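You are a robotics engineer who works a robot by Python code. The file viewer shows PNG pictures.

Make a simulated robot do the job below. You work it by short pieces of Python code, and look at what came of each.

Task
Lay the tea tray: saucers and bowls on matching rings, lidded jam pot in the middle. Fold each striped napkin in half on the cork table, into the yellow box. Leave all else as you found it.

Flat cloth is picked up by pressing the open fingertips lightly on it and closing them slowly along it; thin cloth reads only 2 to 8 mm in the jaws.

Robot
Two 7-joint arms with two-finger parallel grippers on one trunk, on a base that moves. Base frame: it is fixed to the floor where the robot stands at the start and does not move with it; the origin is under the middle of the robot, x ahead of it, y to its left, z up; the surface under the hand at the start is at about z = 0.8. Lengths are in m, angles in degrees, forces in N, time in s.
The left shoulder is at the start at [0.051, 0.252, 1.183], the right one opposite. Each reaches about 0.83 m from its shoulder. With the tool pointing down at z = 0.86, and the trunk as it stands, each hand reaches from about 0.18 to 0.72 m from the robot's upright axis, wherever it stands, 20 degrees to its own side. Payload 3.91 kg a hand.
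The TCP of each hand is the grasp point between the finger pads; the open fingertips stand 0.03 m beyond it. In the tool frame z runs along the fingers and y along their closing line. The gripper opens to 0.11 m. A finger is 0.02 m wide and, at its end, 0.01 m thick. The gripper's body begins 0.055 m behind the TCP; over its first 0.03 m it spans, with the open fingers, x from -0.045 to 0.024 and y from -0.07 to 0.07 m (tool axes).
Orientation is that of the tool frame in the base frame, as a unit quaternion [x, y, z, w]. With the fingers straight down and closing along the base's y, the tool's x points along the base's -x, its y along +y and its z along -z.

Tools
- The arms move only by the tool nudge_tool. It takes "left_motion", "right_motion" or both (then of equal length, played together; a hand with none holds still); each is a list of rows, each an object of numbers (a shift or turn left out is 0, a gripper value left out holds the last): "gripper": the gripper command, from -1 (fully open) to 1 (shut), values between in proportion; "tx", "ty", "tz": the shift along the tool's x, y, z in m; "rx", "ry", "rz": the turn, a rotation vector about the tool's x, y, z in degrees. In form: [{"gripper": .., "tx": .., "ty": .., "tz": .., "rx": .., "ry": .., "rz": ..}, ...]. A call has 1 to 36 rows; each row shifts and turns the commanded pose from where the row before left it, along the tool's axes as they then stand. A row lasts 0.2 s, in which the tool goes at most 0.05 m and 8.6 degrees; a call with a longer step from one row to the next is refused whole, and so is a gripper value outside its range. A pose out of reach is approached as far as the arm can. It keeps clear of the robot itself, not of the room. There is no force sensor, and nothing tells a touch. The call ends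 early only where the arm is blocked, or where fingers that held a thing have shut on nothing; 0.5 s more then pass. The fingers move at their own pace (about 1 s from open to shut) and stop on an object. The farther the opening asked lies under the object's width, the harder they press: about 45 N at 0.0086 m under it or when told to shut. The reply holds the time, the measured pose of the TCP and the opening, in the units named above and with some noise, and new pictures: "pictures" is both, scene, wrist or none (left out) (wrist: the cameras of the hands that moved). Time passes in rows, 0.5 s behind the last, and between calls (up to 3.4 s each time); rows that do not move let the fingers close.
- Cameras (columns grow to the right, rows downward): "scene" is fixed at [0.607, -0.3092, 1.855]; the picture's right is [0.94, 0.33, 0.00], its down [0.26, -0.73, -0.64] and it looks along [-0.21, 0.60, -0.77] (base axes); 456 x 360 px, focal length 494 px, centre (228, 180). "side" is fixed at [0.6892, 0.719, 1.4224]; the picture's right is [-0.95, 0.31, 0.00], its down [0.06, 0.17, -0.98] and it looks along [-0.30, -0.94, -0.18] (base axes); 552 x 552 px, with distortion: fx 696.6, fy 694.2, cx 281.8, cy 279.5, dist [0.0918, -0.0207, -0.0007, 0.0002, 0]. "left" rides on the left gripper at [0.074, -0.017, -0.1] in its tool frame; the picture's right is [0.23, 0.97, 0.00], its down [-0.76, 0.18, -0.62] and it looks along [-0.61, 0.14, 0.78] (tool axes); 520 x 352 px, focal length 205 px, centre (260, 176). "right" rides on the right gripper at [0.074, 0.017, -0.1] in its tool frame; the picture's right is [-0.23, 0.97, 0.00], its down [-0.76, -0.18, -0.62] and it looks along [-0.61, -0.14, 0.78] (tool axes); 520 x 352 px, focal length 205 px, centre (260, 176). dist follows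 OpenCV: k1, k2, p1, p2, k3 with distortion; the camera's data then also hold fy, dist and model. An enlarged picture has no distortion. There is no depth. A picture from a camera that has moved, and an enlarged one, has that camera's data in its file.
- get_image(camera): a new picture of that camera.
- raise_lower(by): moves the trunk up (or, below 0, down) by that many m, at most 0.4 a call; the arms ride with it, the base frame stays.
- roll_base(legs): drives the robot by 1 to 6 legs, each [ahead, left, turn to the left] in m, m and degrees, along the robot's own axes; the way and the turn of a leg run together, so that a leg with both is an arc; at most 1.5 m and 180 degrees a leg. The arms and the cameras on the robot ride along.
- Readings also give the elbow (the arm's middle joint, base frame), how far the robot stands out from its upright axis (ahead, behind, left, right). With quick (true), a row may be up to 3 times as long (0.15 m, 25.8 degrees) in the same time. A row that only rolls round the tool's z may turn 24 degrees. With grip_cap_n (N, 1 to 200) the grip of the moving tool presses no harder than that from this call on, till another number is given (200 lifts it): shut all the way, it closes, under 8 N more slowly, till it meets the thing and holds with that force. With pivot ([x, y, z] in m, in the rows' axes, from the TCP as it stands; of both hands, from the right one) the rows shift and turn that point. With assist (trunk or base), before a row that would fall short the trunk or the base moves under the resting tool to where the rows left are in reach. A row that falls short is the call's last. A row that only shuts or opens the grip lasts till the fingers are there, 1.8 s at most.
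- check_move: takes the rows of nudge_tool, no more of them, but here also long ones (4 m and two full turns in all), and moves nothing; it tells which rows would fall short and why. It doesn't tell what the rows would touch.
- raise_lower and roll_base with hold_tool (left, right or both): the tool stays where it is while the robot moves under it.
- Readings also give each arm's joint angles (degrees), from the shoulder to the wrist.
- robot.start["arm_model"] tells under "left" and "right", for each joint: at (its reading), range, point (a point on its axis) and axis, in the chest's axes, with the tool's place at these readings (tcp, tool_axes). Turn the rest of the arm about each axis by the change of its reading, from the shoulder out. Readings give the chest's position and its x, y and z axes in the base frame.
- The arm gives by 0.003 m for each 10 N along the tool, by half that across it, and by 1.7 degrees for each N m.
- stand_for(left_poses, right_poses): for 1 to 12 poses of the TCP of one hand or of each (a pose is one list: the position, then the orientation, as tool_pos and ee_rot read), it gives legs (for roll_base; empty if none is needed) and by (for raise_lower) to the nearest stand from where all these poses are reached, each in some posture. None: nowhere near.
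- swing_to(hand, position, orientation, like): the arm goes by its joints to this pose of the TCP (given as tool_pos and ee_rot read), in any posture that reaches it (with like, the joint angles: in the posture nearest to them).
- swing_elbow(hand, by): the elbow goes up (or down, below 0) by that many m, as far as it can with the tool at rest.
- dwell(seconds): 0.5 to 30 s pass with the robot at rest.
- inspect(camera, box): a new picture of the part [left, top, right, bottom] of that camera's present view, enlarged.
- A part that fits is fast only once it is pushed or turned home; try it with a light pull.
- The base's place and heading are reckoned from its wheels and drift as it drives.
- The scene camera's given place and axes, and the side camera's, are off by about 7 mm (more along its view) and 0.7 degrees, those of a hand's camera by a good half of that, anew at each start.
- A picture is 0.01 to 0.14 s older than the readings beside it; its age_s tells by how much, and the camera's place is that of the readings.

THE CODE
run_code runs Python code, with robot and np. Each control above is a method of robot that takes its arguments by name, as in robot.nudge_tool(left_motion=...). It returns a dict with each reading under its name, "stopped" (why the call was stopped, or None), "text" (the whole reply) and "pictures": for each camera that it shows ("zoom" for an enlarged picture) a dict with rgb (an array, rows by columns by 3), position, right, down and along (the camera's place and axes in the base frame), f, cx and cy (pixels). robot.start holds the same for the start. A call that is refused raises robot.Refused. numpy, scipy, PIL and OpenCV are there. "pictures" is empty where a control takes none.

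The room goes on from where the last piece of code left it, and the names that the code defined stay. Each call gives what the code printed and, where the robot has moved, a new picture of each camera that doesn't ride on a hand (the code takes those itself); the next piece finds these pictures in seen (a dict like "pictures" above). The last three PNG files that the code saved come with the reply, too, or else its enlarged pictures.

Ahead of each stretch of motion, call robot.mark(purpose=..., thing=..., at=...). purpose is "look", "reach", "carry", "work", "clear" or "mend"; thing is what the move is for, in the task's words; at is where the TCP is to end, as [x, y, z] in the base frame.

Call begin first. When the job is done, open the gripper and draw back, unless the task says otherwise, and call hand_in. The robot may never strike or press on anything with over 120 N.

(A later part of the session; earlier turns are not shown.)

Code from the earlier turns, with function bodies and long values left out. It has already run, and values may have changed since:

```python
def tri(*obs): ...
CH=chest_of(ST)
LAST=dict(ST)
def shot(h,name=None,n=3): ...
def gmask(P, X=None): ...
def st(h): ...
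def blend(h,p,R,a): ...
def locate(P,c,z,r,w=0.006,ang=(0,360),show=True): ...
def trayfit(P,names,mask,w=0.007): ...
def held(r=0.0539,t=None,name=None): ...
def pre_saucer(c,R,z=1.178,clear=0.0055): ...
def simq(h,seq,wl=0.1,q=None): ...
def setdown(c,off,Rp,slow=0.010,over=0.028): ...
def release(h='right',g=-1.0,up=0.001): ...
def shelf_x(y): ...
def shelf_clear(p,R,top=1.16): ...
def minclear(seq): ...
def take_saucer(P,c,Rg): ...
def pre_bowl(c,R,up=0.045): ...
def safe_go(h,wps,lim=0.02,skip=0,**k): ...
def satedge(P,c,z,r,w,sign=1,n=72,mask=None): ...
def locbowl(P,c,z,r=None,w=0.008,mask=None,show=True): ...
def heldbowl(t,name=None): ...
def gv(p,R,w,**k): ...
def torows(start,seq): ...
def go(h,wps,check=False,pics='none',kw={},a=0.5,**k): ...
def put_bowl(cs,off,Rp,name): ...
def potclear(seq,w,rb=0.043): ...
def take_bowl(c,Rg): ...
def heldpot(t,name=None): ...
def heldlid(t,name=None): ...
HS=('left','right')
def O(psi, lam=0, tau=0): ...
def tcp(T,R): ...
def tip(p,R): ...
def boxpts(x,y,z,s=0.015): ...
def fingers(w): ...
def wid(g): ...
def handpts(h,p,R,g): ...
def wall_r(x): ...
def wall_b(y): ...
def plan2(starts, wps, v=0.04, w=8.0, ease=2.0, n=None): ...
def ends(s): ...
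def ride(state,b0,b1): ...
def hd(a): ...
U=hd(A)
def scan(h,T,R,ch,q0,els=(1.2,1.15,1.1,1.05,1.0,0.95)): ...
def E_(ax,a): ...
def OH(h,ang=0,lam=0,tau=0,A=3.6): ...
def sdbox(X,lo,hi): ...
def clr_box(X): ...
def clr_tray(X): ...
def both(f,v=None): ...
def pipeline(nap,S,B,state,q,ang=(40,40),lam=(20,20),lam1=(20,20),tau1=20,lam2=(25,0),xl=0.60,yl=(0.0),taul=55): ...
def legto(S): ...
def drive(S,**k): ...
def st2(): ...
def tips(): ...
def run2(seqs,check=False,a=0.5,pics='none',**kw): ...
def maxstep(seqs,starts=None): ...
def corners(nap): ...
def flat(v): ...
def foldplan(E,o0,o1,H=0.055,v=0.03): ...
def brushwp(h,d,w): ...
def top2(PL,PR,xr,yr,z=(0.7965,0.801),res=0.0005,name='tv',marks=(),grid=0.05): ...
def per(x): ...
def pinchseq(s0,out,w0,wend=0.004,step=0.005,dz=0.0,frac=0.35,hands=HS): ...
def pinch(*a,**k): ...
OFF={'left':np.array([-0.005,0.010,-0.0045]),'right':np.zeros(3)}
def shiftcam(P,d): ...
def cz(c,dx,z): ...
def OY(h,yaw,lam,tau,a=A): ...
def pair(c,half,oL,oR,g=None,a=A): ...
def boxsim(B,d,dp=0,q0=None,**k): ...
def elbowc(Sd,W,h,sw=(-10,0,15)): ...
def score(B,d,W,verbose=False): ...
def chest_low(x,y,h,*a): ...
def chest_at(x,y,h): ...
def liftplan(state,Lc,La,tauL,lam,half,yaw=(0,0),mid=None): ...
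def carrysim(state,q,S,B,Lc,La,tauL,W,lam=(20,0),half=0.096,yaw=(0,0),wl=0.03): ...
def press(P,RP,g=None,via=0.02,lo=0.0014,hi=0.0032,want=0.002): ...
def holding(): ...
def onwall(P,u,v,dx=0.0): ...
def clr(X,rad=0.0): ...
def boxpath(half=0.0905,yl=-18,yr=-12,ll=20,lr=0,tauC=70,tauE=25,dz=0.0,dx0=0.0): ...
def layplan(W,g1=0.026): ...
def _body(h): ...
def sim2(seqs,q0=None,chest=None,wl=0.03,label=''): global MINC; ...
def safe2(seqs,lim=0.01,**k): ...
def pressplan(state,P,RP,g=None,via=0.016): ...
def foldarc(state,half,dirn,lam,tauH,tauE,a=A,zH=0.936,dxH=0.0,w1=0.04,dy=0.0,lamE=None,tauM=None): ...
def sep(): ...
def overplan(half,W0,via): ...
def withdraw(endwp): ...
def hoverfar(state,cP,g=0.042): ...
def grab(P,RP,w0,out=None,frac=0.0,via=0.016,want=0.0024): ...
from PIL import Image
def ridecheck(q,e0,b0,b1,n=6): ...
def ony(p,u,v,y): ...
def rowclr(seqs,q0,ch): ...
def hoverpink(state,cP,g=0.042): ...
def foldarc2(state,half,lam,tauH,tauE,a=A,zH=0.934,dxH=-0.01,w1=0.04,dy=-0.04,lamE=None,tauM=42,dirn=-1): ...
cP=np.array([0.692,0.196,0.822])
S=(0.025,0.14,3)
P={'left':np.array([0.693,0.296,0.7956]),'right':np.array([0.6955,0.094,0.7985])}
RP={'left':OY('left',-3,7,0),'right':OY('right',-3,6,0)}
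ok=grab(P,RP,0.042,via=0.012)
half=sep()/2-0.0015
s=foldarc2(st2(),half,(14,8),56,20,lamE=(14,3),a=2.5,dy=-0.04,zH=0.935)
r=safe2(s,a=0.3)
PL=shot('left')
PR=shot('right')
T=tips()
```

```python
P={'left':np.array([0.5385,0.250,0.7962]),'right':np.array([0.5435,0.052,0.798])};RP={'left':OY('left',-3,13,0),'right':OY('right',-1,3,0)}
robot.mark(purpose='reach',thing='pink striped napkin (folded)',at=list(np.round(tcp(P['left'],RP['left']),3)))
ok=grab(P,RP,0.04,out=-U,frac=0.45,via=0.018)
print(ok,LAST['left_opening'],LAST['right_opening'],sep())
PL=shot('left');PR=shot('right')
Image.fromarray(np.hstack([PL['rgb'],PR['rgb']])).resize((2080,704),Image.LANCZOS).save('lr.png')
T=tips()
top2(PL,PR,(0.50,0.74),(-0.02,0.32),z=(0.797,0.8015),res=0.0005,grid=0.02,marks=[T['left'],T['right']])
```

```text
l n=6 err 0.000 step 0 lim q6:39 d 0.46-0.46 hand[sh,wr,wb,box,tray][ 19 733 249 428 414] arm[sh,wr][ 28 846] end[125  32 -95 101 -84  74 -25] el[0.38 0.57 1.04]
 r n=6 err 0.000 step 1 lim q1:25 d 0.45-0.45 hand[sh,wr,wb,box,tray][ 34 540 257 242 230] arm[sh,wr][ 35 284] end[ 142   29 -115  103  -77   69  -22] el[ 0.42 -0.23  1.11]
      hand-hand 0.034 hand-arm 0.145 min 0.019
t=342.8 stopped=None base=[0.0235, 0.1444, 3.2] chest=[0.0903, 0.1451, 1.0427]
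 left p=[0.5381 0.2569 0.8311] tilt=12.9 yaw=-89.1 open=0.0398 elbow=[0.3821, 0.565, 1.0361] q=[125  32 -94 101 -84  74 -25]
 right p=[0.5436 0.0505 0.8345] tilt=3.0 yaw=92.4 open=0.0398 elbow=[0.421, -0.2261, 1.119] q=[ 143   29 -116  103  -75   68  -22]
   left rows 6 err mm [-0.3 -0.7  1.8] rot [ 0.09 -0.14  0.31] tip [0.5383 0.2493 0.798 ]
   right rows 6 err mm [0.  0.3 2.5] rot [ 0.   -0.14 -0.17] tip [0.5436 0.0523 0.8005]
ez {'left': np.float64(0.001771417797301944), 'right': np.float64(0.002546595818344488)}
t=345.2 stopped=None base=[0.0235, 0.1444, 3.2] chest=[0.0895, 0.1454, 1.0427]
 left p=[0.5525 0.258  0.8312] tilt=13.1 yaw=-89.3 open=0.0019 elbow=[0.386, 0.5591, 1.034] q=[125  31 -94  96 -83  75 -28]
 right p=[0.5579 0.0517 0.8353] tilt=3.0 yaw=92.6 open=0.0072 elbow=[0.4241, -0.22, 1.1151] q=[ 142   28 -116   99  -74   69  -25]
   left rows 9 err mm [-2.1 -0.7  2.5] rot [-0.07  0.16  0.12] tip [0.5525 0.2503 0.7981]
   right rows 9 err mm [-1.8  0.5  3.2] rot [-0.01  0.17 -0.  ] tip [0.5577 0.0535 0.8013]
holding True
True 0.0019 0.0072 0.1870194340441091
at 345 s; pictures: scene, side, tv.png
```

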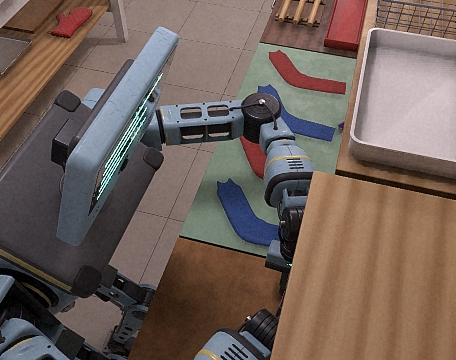

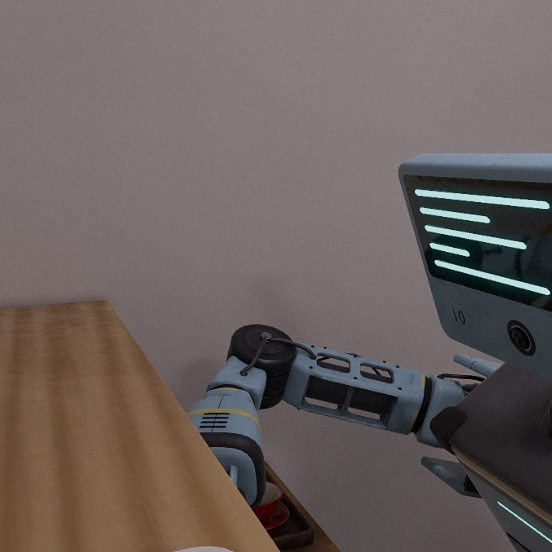

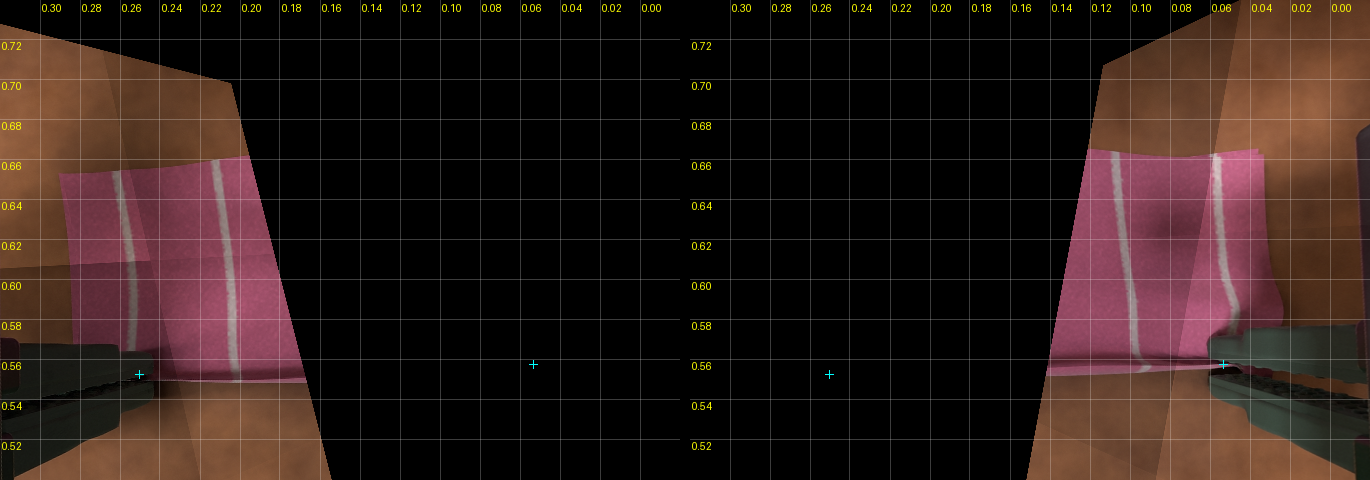

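View /workdir/runs/start0/lr.png

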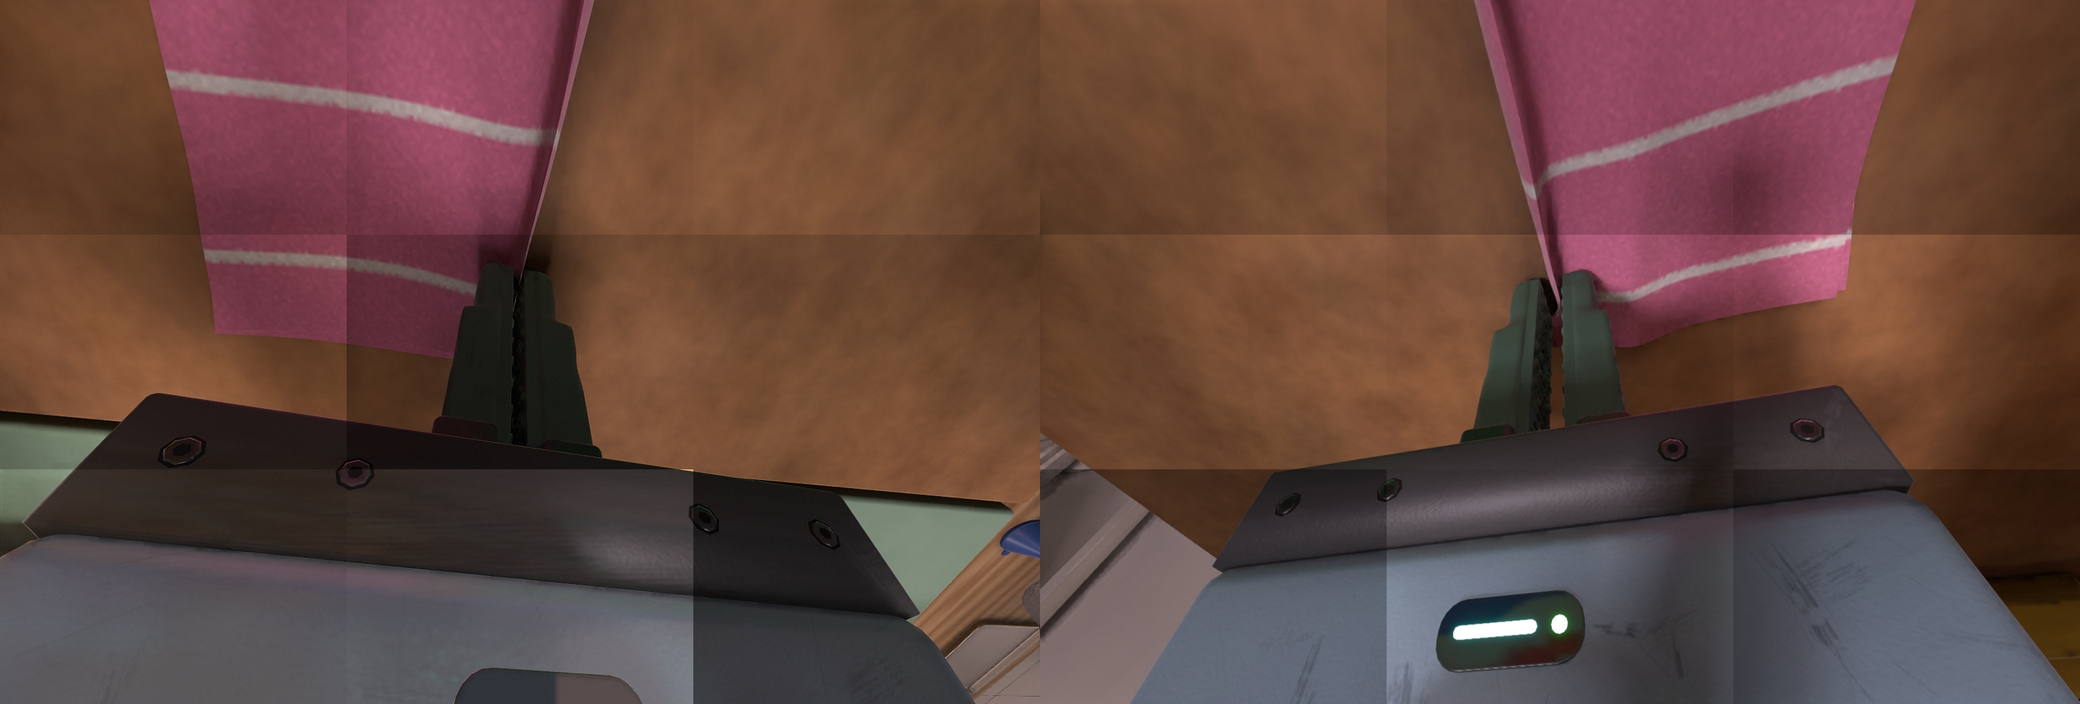

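```python
half=min(0.0915,sep()/2-0.001);print(half)
b0=LAST['robot x, y, heading'];B=(0.044,0.01,-13);OFFP=OFF['left'].copy()
for Lc,La,t,lam,yaw in (((0.685,0.165,0.972),13,67,(25,0),(-16,-10)),((0.69,0.14,0.972),13,67,(25,0),(-16,-10)),((0.70,0.13,0.972),14,67,(25,4),(-16,-10))):
    OFF['left']=OFFP
    s=liftplan(st2(),Lc,La,t,lam,half,yaw=yaw);q=sim2(s,label=str(Lc));print(rowclr(s,{h:LAST[h+'_joint angles'] for h in HS},CH))
    print('   ride',ridecheck(q,ends(s),b0,B,n=12))
    e=ride(ends(s),b0,B);print({h:tip(*e[h][:2]).round(3) for h in HS});ch=chest_at(*B)
    OFF['left']=np.array([-0.005,0.009,-0.0045])
    W=boxpath(half=half,dz=0.012,ll=23)
    s2=plan2(e,[pair([0.765,-0.25,0.975],half,(-16,23,69),(-10,0,69)),W[0]],v=0.03,w=7.5);q=sim2(s2,q0=q,chest=ch,label='over')
OFF['left']=OFFP
```

```text
0.0915
(0.685, 0.165, 0.972) l n=13 err 0.000 step 6 lim q5:21 d 0.38-0.47 hand[sh,wr,wb,box,tray][ 17 733 187 426 415] arm[sh,wr][ 27 844] end[ 123   47  -86  115 -143   42  -21] el[0.33 0.63 1.03]
(0.685, 0.165, 0.972) r n=13 err 0.000 step 8 lim q1:15 d 0.39-0.46 hand[sh,wr,wb,box,tray][ 32 542 165 241 230] arm[sh,wr][ 35 283] end[ 151   26 -118  110 -143   68   15] el[ 0.41 -0.21  1.16]
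      hand-hand 0.034 hand-arm 0.145 min 0.017
{'left': [42, 28, 18, 16, 23, 34, 44, 47, 41, 36, 33, 30, 30], 'right': [51, 40, 34, 31, 37, 48, 56, 59, 57, 52, 48, 46, 46]}
   ride [0.052 0.03  0.029 0.079 0.053 0.047]
{'left': array([ 0.696, -0.055,  0.967]), 'right': array([ 0.68 , -0.246,  0.972])}
over l n=11 err 0.000 step 8 lim q5:11 d 0.39-0.59 hand[sh,wr,wb,box,tray][ 37 257  84  87 116] arm[sh,wr][ 41 402] end[ 123    2  -87   59 -148   38  -22] el[0.51 0.14 1.03]
over r n=11 err 0.000 step 6 lim q5:16 d 0.41-0.57 hand[sh,wr,wb,box,tray][32 42 82 93 76] arm[sh,wr][33 48] end[ 144   32 -126   67 -137   21  -10] el[ 0.31 -0.47  1.12]
      hand-hand 0.065 hand-arm 0.132 min 0.032
(0.69, 0.14, 0.972) l n=13 err 0.000 step 7 lim q5:19 d 0.39-0.47 hand[sh,wr,wb,box,tray][ 17 733 184 426 415] arm[sh,wr][ 27 844] end[ 123   43  -86  113 -145   44  -18] el[0.35 0.62 1.03]
(0.69, 0.14, 0.972) r n=13 err 0.000 step 8 lim q1:15 d 0.39-0.46 hand[sh,wr,wb,box,tray][ 32 542 161 241 230] arm[sh,wr][ 35 279] end[ 151   30 -118  111 -145   66   13] el[ 0.4  -0.23  1.16]
      hand-hand 0.034 hand-arm 0.145 min 0.017
{'left': [42, 28, 18, 16, 23, 34, 43, 45, 40, 35, 31, 29, 29], 'right': [51, 40, 34, 31, 37, 47, 55, 58, 55, 52, 48, 46, 46]}
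   ride [0.045 0.032 0.029 0.06  0.052 0.047]
{'left': array([ 0.694, -0.08 ,  0.967]), 'right': array([ 0.678, -0.272,  0.972])}
over l n=11 err 0.000 step 8 lim q5:11 d 0.40-0.59 hand[sh,wr,wb,box,tray][ 37 257  84  87 116] arm[sh,wr][ 41 402] end[ 123    2  -87   59 -148   37  -21] el[0.51 0.14 1.03]
over r n=11 err 0.000 step 6 lim q5:16 d 0.41-0.57 hand[sh,wr,wb,box,tray][32 42 82 93 76] arm[sh,wr][33 46] end[ 144   33 -125   67 -137   21  -11] el[ 0.31 -0.47  1.12]
      hand-hand 0.065 hand-arm 0.132 min 0.032
(0.7, 0.13, 0.972) l n=13 err 0.000 step 7 lim q5:18 d 0.39-0.47 hand[sh,wr,wb,box,tray][ 17 733 176 426 415] arm[sh,wr][ 27 844] end[ 123   40  -87  111 -146   45  -17] el[0.36 0.6  1.03]
(0.7, 0.13, 0.972) r n=13 err 0.000 step 8 lim q5:16 d 0.39-0.46 hand[sh,wr,wb,box,tray][ 31 515 150 236 230] arm[sh,wr][ 35 254] end[ 148   35 -116  110 -147   59    8] el[ 0.4  -0.26  1.14]
      hand-hand 0.034 hand-arm 0.145 min 0.017
{'left': [42, 28, 17, 16, 21, 32, 40, 42, 41, 35, 31, 28, 28], 'right': [51, 40, 34, 31, 36, 45, 53, 54, 50, 47, 44, 42, 42]}
   ride [0.042 0.033 0.029 0.037 0.044 0.043]
{'left': array([ 0.699, -0.092,  0.967]), 'right': array([ 0.686, -0.284,  0.972])}
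over l n=10 err 0.000 step 8 lim q5:11 d 0.41-0.59 hand[sh,wr,wb,box,tray][ 37 257  84  87 116] arm[sh,wr][ 40 402] end[ 123    2  -88   59 -148   37  -21] el[0.51 0.14 1.03]
over r n=10 err 0.000 step 6 lim q5:16 d 0.41-0.57 hand[sh,wr,wb,box,tray][32 42 82 93 75] arm[sh,wr][34 40] end[ 142   34 -122   67 -136   22  -14] el[ 0.31 -0.48  1.11]
      hand-hand 0.065 hand-arm 0.132 min 0.032
at 345 s; pictures: none, as the robot has not moved
```

```python
s=liftplan(st2(),(0.70,0.13,0.972),14,67,(25,3),half,yaw=(-16,-10))
robot.mark(purpose='carry',thing='pink striped napkin (folded)',at=list(np.round(s['left'][-1][0],3)))
r=safe2(s,a=0.3)
print(r['stopped'],'out of reach' in r['text'],LAST['left_opening'],LAST['right_opening'],holding())
q={h:np.array(LAST[h+'_joint angles']) for h in HS}
print('ride',ridecheck(q,st2(),b0,B,n=12))
PL=shot('left');PR=shot('right')
Image.fromarray(np.hstack([PL['rgb'],PR['rgb']])).resize((2080,704),Image.LANCZOS).save('lr.png')
```

```text
l n=13 err 0.000 step 7 lim q5:18 d 0.39-0.47 hand[sh,wr,wb,box,tray][ 17 733 176 426 415] arm[sh,wr][ 27 844] end[ 123   40  -87  111 -146   45  -17] el[0.36 0.6  1.03]
 r n=13 err 0.000 step 8 lim q1:16 d 0.39-0.46 hand[sh,wr,wb,box,tray][ 31 519 150 238 230] arm[sh,wr][ 35 258] end[ 149   35 -116  110 -147   60    8] el[ 0.4  -0.26  1.14]
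      hand-hand 0.034 hand-arm 0.145 min 0.017
t=348.3 stopped=None base=[0.0235, 0.1444, 3.2] chest=[0.0907, 0.1453, 1.043]
 left p=[0.6525 0.2437 0.9799] tilt=69.0 yaw=-92.6 open=0.0019 elbow=[0.3562, 0.6041, 1.037] q=[ 125   40  -88  112 -146   45  -16]
 right p=[0.6915 0.0367 0.9846] tilt=67.0 yaw=93.3 open=0.0019 elbow=[0.4, -0.26, 1.1319] q=[ 147   35 -114  110 -147   62    7]
   left rows 13 err mm [-0.5 -0.4  0.4] rot [ 0.22  0.15 -0.1 ] tip [0.6803 0.2284 0.9677]
   right rows 13 err mm [ 0.4 -0.6 -0.7] rot [ 0.22  0.02 -0.2 ] tip [0.7226 0.0406 0.9713]
None False 0.0019 0.0019 True
ride [0.037 0.032 0.028 0.037 0.044 0.043]
at 350 s; pictures: scene, side
```

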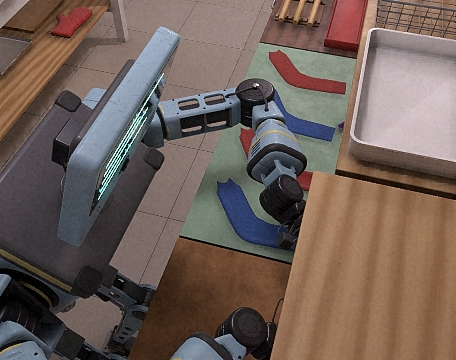

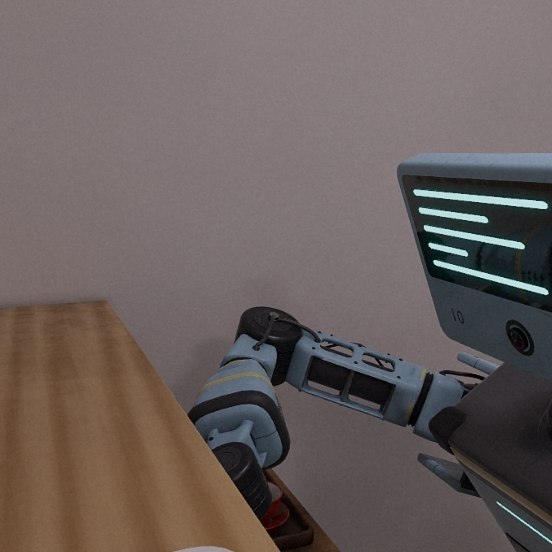

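View /workdir/runs/start0/lr.png

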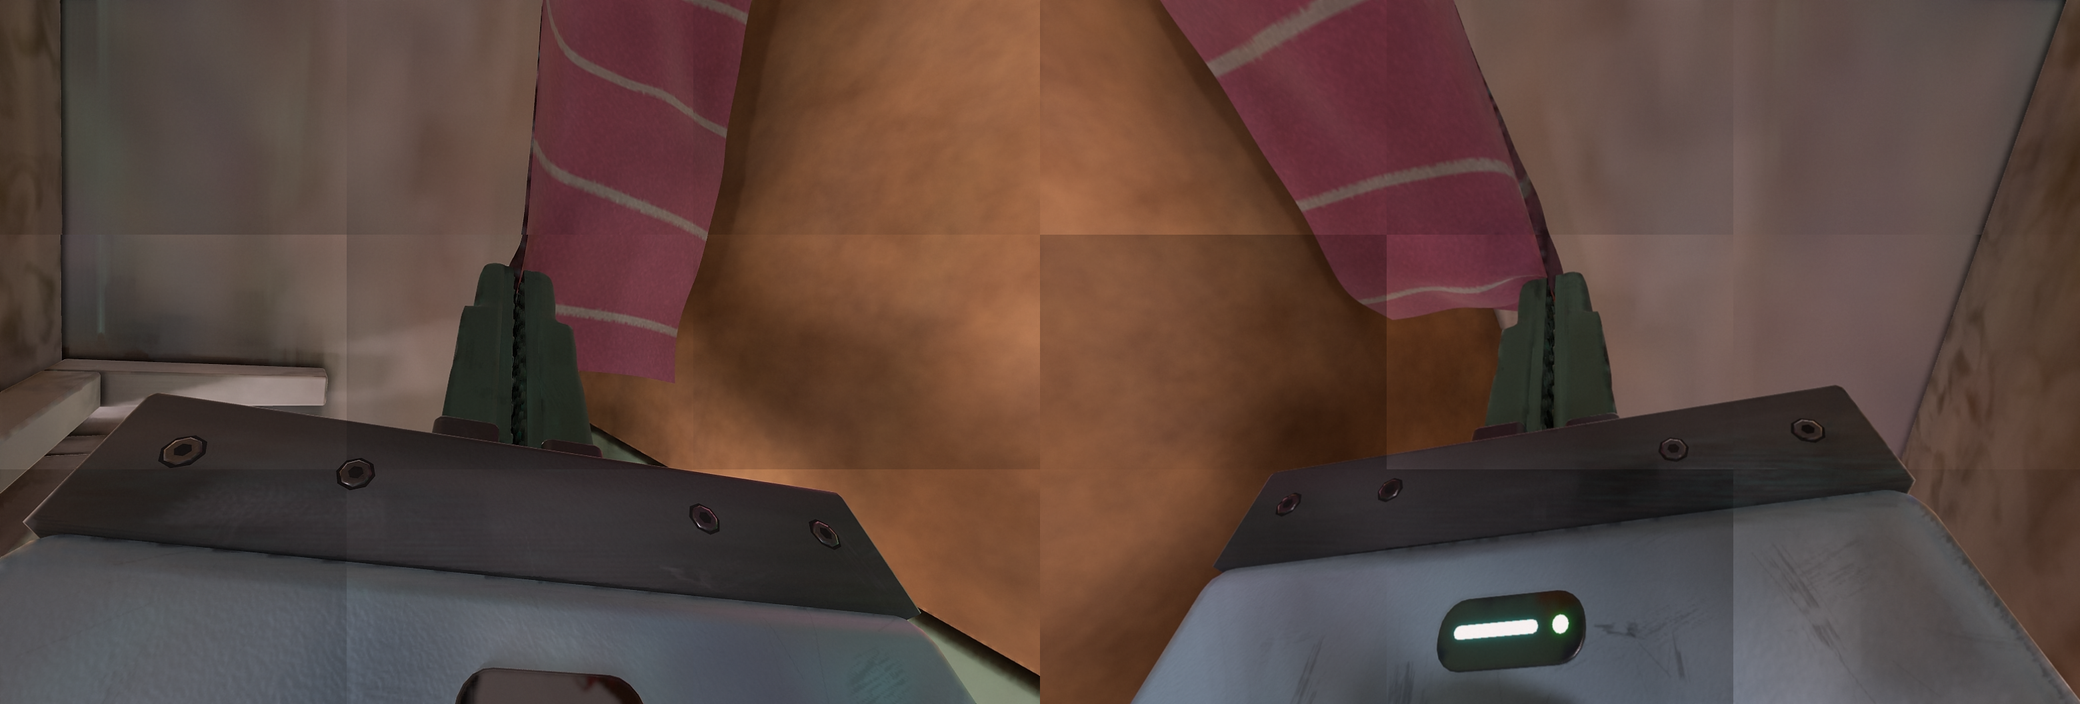

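```python
robot.mark(purpose='carry',thing='pink striped napkin (folded)',at=[0.776,-0.25,0.98])
r=drive(B);print(r['stopped'],holding())
OFF['left']=np.array([-0.005,0.009,-0.0045])
W=boxpath(half=half,dz=0.012,ll=23)
print(tips(),sep())
s=plan2(st2(),[pair([0.765,-0.25,0.976],half,(-16,23,69),(-10,0,69)),W[0]],v=0.03,w=7.5)
if holding() and not r['stopped']:
    r=safe2(s,a=0.3)
    print(LAST['left_opening'],LAST['right_opening'],holding())
PL=shot('left');PR=shot('right')
Image.fromarray(np.hstack([PL['rgb'],PR['rgb']])).resize((2080,704),Image.LANCZOS).save('lr.png')
top2(PL,PR,(0.64,0.92),(-0.56,-0.18),z=(0.8405,0.845),res=0.0005,grid=0.02)
```

```text
t=351.9 stopped=None base=[0.0469, 0.0046, -13.3] chest=[0.1092, -0.0098, 1.0431]
 left p=[ 0.6766 -0.073   0.9793] tilt=69.1 yaw=-108.2 open=0.0019 elbow=[0.493, 0.3562, 1.036] q=[ 125   40  -88  112 -146   45  -15]
 right p=[ 0.6548 -0.2825  0.9849] tilt=67.0 yaw=78.1 open=0.0019 elbow=[0.292, -0.4861, 1.1331] q=[ 147   35 -114  110 -147   62    7]
None True
{'left': array([ 0.6991, -0.0954,  0.9672]), 'right': array([ 0.6857, -0.2875,  0.9716])} 0.18403611910540257
 l n=10 err 0.000 step 8 lim q5:12 d 0.41-0.58 hand[sh,wr,wb,box,tray][ 37 257  84  87 116] arm[sh,wr][ 37 402] end[ 124    3  -89   60 -147   37  -20] el[0.5  0.14 1.03]
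 r n=10 err 0.000 step 6 lim q5:16 d 0.42-0.57 hand[sh,wr,wb,box,tray][32 42 82 93 75] arm[sh,wr][35 38] end[ 141   33 -119   67 -136   23  -17] el[ 0.31 -0.48  1.1 ]
      hand-hand 0.065 hand-arm 0.133 min 0.032
t=354.7 stopped=None base=[0.0469, 0.0044, -13.3] chest=[0.1092, -0.0097, 1.0427]
 left p=[ 0.7755 -0.2493  0.9793] tilt=71.8 yaw=-104.4 open=0.0019 elbow=[0.505, 0.1427, 1.033] q=[ 124    3  -89   60 -147   37  -20]
 right p=[ 0.7854 -0.4564  0.9852] tilt=70.0 yaw=81.2 open=0.0019 elbow=[0.3091, -0.478, 1.106] q=[ 142   33 -121   67 -136   23  -15]
   left rows 10 err mm [-0.5  0.   0.1] rot [-0.04 -0.13 -0.02] tip [ 0.8007 -0.2695  0.9687]
   right rows 10 err mm [-0.7  0.1  0.6] rot [ 0.17 -0.03  0.1 ] tip [ 0.817  -0.461   0.9736]
0.0019 0.0019 True
at 355 s; pictures: scene, side, tv.png
```

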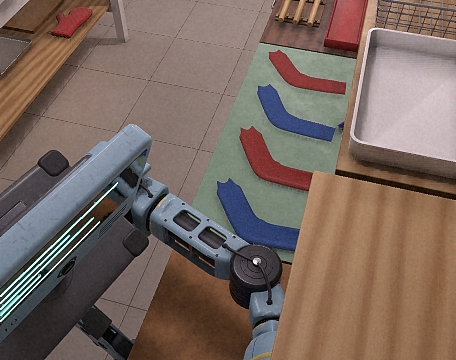

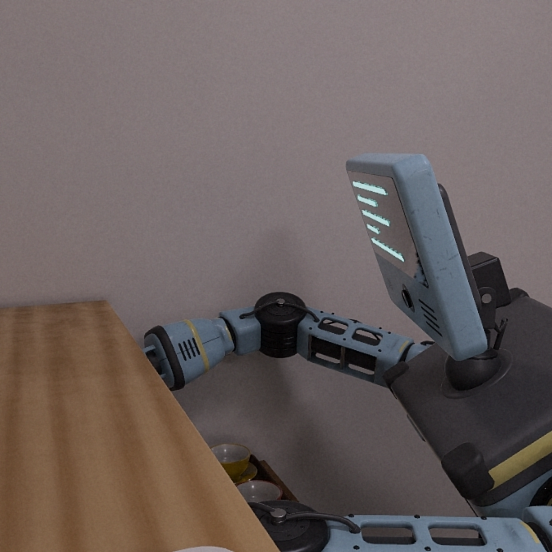

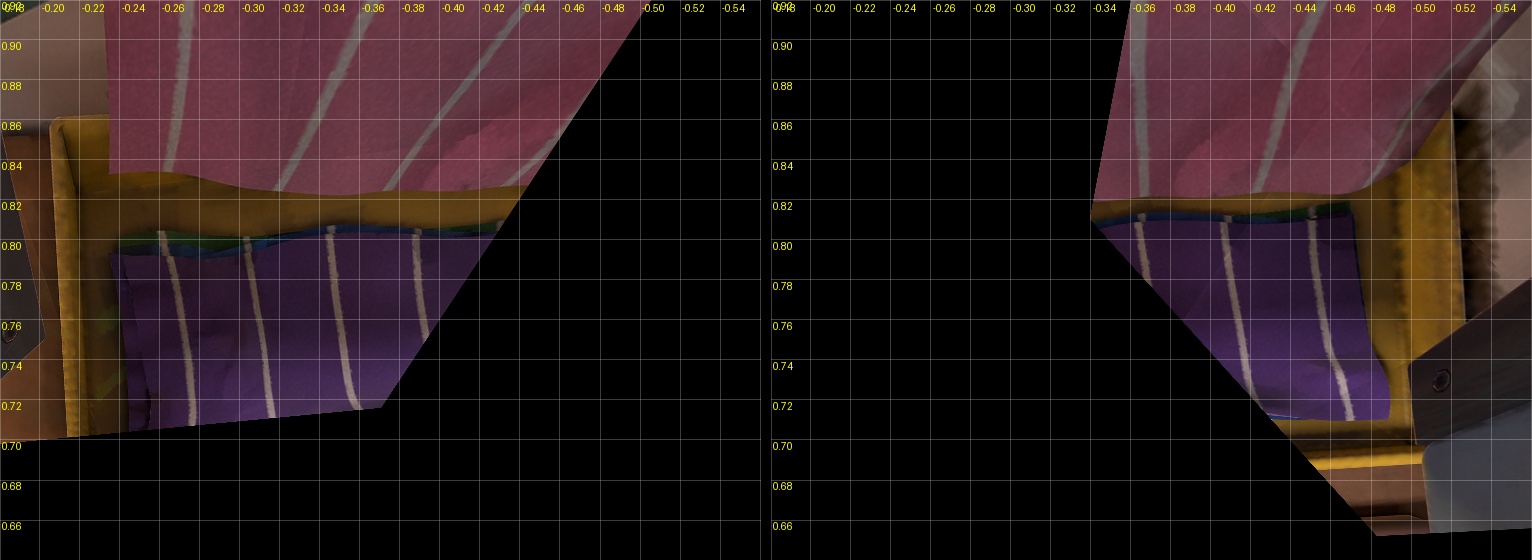

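View /workdir/runs/start0/lr.png

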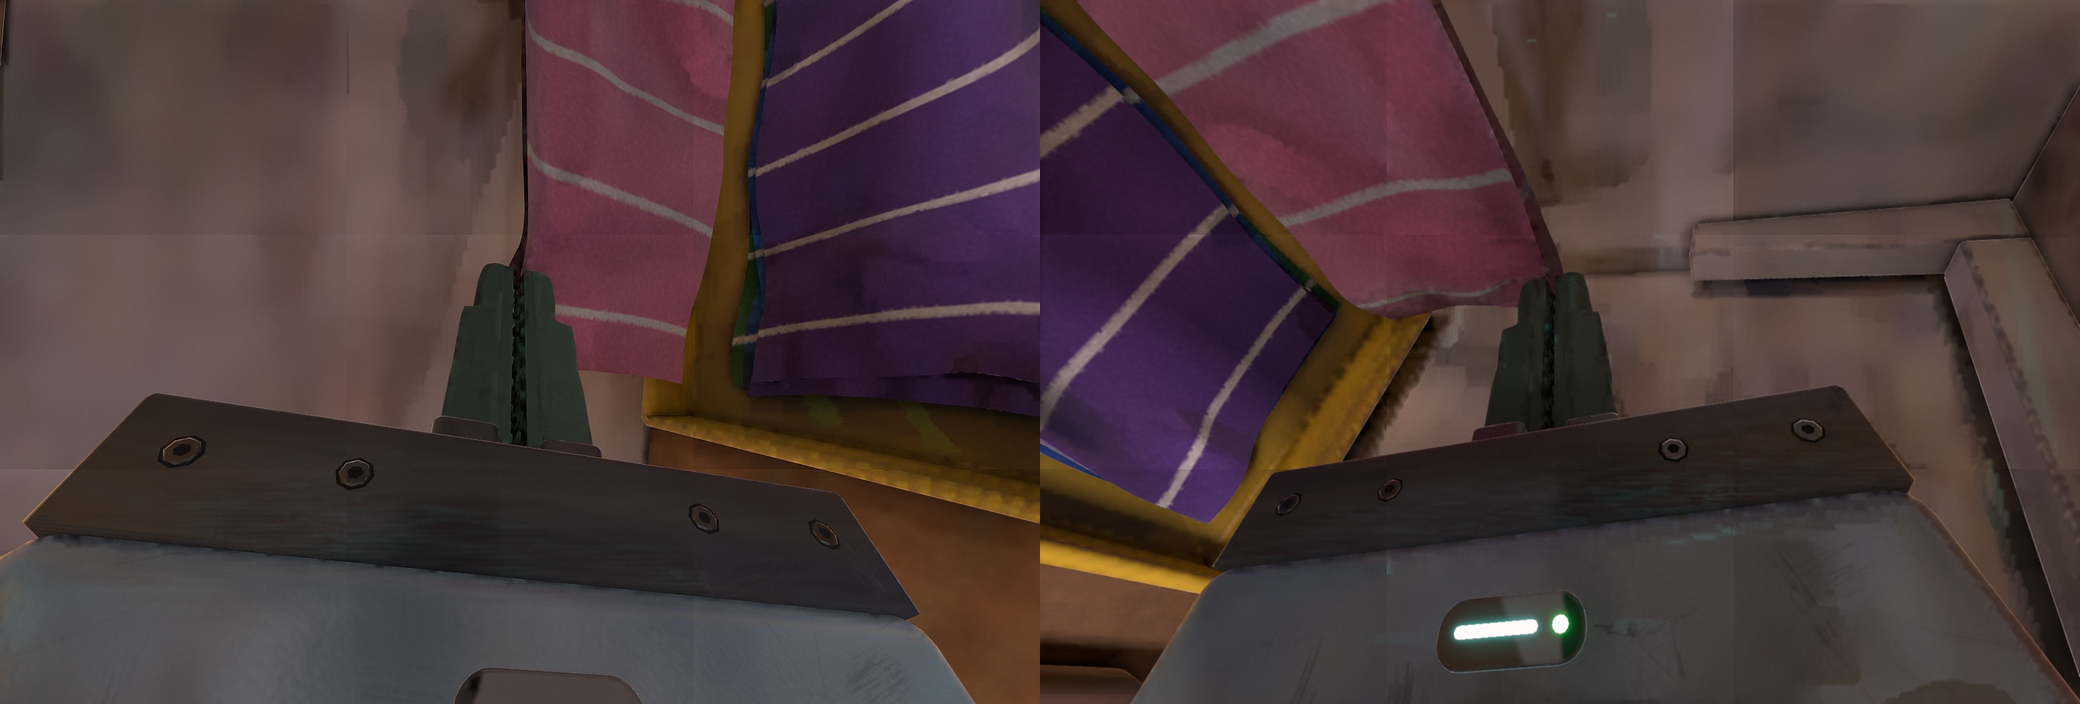

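```python
print('tail',tri((PL,723*1.5,131*1.5),(PR,122*1.5,84*1.5)))
print('purple tail',tri((PL,758*1.5,172*1.5),(PR,84*1.5,94*1.5)))
def boxpath2(half,dz,dx0=0.0):
    W=boxpath(half=half,dz=dz,ll=23,dx0=dx0)
    W[-1]=((np.array([0.722,-0.274,0.840]),OY('left',-13,23,27),None),(np.array([0.734,-0.466,0.844]),OY('right',-8,0,24),None))
    return W
W=boxpath2(half,0.012,0.004)
for w in W: print(w[0][0].round(3),w[1][0].round(3))
s,e=layplan(W[1:]);sim2(s);run2(s,check=True)
```

```text
tail (array([ 0.817 , -0.3659,  0.8529]), [0.0015, 0.0015])
purple tail (array([ 0.8328, -0.3643,  0.7995]), [0.0015, 0.0015])
[ 0.801 -0.269  0.968] [ 0.818 -0.461  0.973]
[ 0.812 -0.269  0.954] [ 0.829 -0.46   0.958]
[ 0.825 -0.268  0.937] [ 0.842 -0.46   0.941]
[ 0.817 -0.268  0.92 ] [ 0.834 -0.46   0.924]
[ 0.772 -0.271  0.876] [ 0.789 -0.463  0.881]
[ 0.722 -0.274  0.84 ] [ 0.734 -0.466  0.844]
 l n=14 err 0.000 step 10 lim q2:16 d 0.59-0.62 hand[sh,wr,wb,box,tray][ 40 232  62  12  44] arm[sh,wr][ 42 364] end[ 120   -7  -83   45 -106   59  -38] el[0.49 0.09 1.01]
 r n=14 err 0.000 step 18 lim q3:23 d 0.57-0.61 hand[sh,wr,wb,box,tray][28 25 61 13 36] arm[sh,wr][23 40] end[ 134   28 -111   48  -77   60  -80] el[ 0.34 -0.46  1.07]
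      hand-hand 0.050 hand-arm 0.124 min 0.012
14 rows: every row is in reach
at 355 s; pictures: scene, side
```

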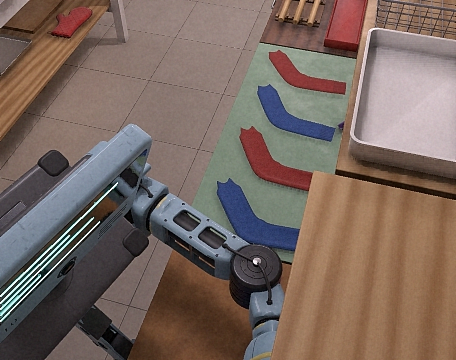

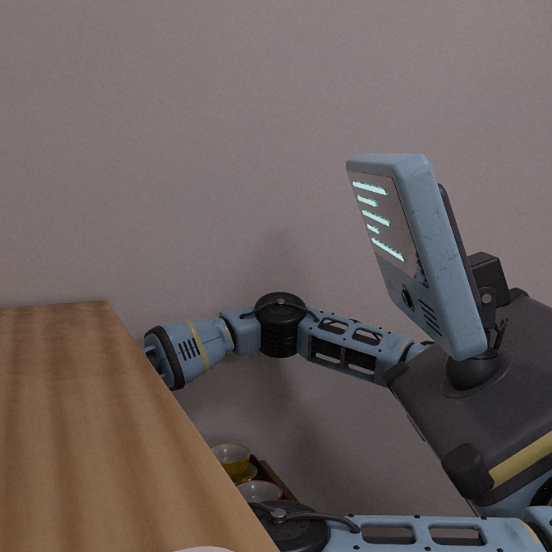

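```python
W=boxpath2(half,0.008,0.007)
s,e=layplan(W[1:])
robot.mark(purpose='carry',thing='pink striped napkin (folded) into the yellow box',at=list(np.round(e['left'][0],3)))
r=safe2(s,a=0.3)
print(r['stopped'],LAST['left_opening'],LAST['right_opening'],'out of reach' in r['text'])
PL=shot('left');PR=shot('right')
Image.fromarray(np.hstack([PL['rgb'],PR['rgb']])).resize((2080,704),Image.LANCZOS).save('lr.png')
top2(PL,PR,(0.64,0.92),(-0.56,-0.18),z=(0.812,0.8165),res=0.0005,grid=0.02)
```

```text
l n=14 err 0.000 step 9 lim q2:16 d 0.59-0.62 hand[sh,wr,wb,box,tray][ 43 232  61  12  44] arm[sh,wr][ 44 364] end[ 120   -6  -83   45 -106   59  -38] el[0.49 0.09 1.01]
 r n=14 err 0.000 step 18 lim q3:23 d 0.57-0.61 hand[sh,wr,wb,box,tray][31 25 59 13 36] arm[sh,wr][26 40] end[ 134   28 -111   48  -77   60  -80] el[ 0.34 -0.46  1.07]
      hand-hand 0.050 hand-arm 0.124 min 0.012
t=358.2 stopped=None base=[0.0469, 0.0043, -13.3] chest=[0.1096, -0.0099, 1.041]
 left p=[ 0.7099 -0.2582  0.8681] tilt=34.9 yaw=-99.4 open=0.0259 elbow=[0.4868, 0.0939, 1.0159] q=[ 121   -6  -85   46 -104   58  -38]
 right p=[ 0.7203 -0.4646  0.875 ] tilt=24.1 yaw=85.4 open=0.0259 elbow=[0.335, -0.4551, 1.0761] q=[ 135   28 -113   48  -75   59  -79]
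   left rows 14 err mm [-0.3  0.4  0.2] rot [-0.01  0.01  0.  ] tip [ 0.7217 -0.2736  0.8402]
   right rows 14 err mm [ 0.1  0.3 -0.1] rot [-0.09 -0.1  -0.26] tip [ 0.7341 -0.4658  0.844 ]
None 0.0259 0.0259 False
at 358 s; pictures: scene, side, tv.png
```

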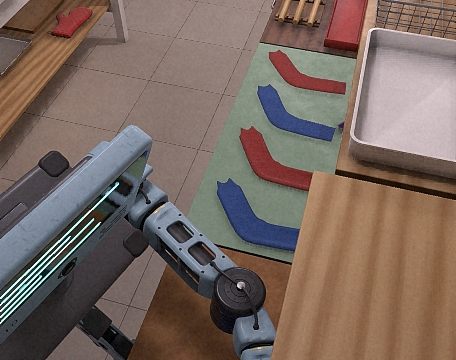

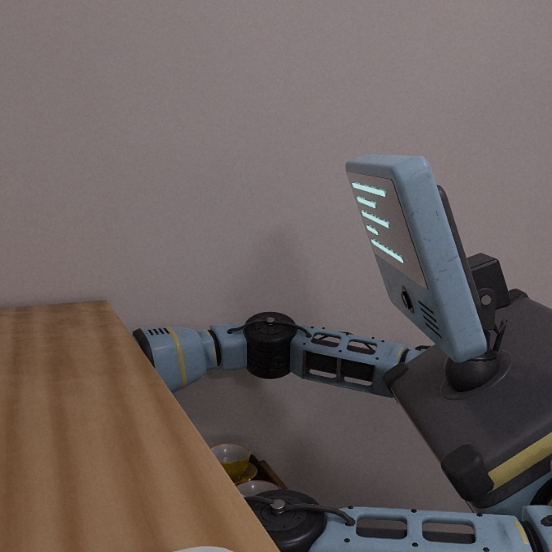

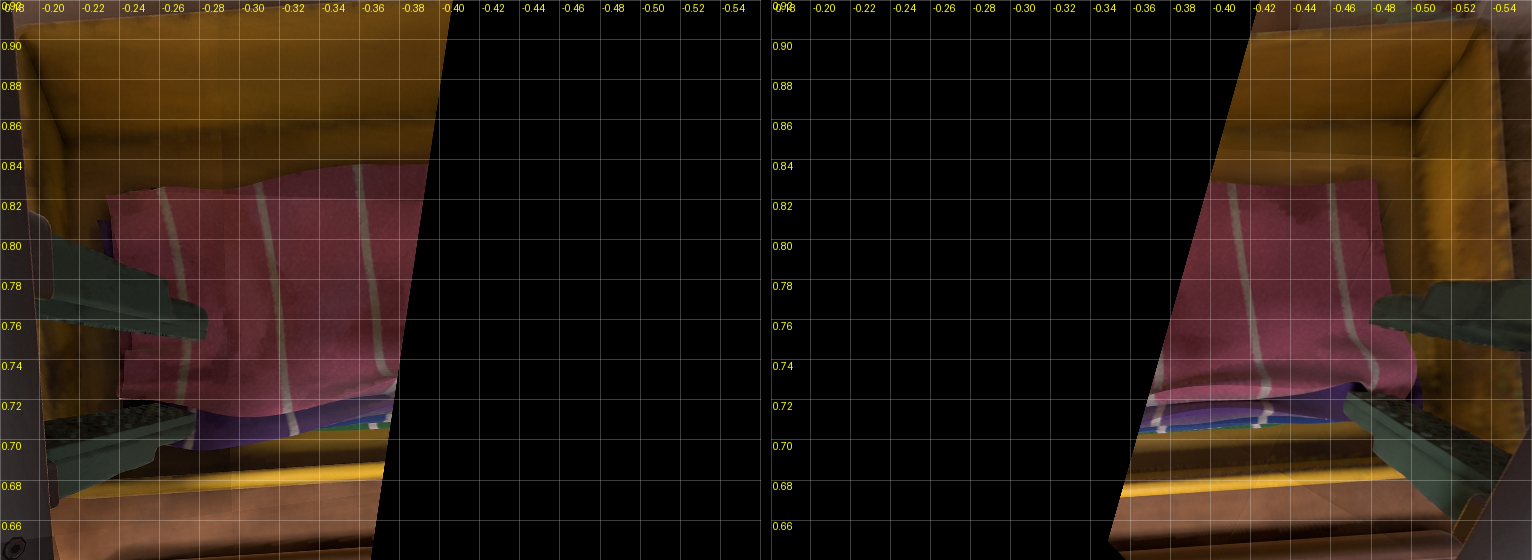

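View /workdir/runs/start0/lr.png

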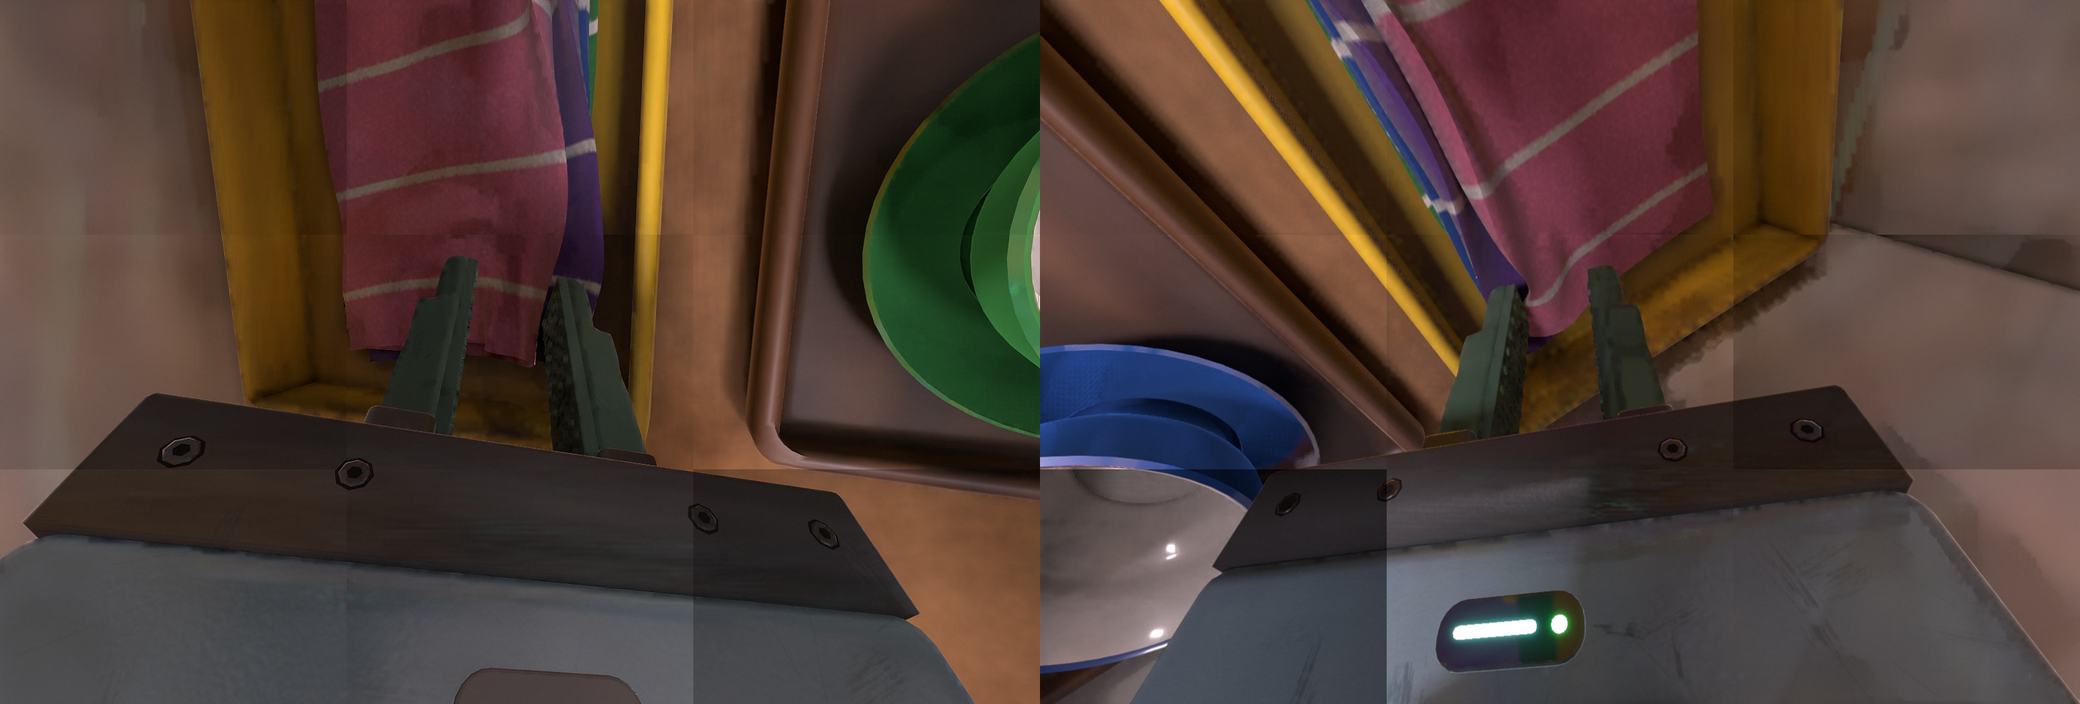

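```python
PL0,PR0=PL,PR
s=withdraw([pair([0.725,-0.325,0.895],0.095,(-10,20,45),(-8,0,45))])
sim2(s);print(rowclr(s,{h:LAST[h+'_joint angles'] for h in HS},CH))
robot.mark(purpose='clear',thing='pink striped napkin in the yellow box',at=list(np.round(s['left'][-1][0],3)))
r=safe2(s,lim=0.011,a=0.3)
if r: print('out of reach' in r['text'])
PL=shot('left');PR=shot('right')
Image.fromarray(np.hstack([PL['rgb'],PR['rgb']])).resize((2080,704),Image.LANCZOS).save('lr.png')
top2(PL,PR,(0.64,0.92),(-0.56,-0.18),z=(0.812,0.8165),res=0.0005,grid=0.02)
```

```text
l n=7 err 0.000 step 7 lim q2:17 d 0.53-0.61 hand[sh,wr,wb,box,tray][ 42 233 123  12  44] arm[sh,wr][ 44 365] end[ 126    8  -91   79 -129   61  -10] el[0.51 0.17 1.04]
 r n=7 err 0.000 step 9 lim q1:26 d 0.53-0.61 hand[sh,wr,wb,box,tray][ 19  25 141  13  37] arm[sh,wr][20 22] end[ 143   39 -117   81 -103   41  -46] el[ 0.28 -0.5   1.11]
      hand-hand 0.048 hand-arm 0.125 min 0.012
{'left': [58, 48, 42, 41, 42, 42, 42], 'right': [29, 20, 19, 28, 33, 34, 34]}
 l n=7 err 0.000 step 7 lim q2:17 d 0.53-0.61 hand[sh,wr,wb,box,tray][ 42 233 123  12  44] arm[sh,wr][ 44 365] end[ 126    8  -91   79 -129   61  -10] el[0.51 0.17 1.04]
 r n=7 err 0.000 step 9 lim q1:26 d 0.53-0.61 hand[sh,wr,wb,box,tray][ 19  25 141  13  37] arm[sh,wr][20 22] end[ 143   39 -117   81 -103   41  -46] el[ 0.28 -0.5   1.11]
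      hand-hand 0.048 hand-arm 0.125 min 0.012
t=360.1 stopped=None base=[0.0469, 0.0043, -13.3] chest=[0.1091, -0.0098, 1.0439]
 left p=[ 0.6921 -0.2073  0.9129] tilt=48.6 yaw=-96.3 open=0.0259 elbow=[0.5108, 0.174, 1.0532] q=[ 128    8  -94   79 -128   59   -8]
 right p=[ 0.7073 -0.4187  0.9189] tilt=44.9 yaw=85.9 open=0.0259 elbow=[0.2851, -0.497, 1.1188] q=[ 145   38 -121   80 -101   38  -45]
   left rows 7 err mm [-0.8 -0.2 -0.2] rot [-0.16 -0.22 -0.05] tip [ 0.7133 -0.2215  0.8904]
   right rows 7 err mm [ 0.3 -0.7 -0.1] rot [-0.16  0.08  0.12] tip [ 0.7312 -0.4206  0.8948]
False
at 360 s; pictures: scene, side, tv.png
```

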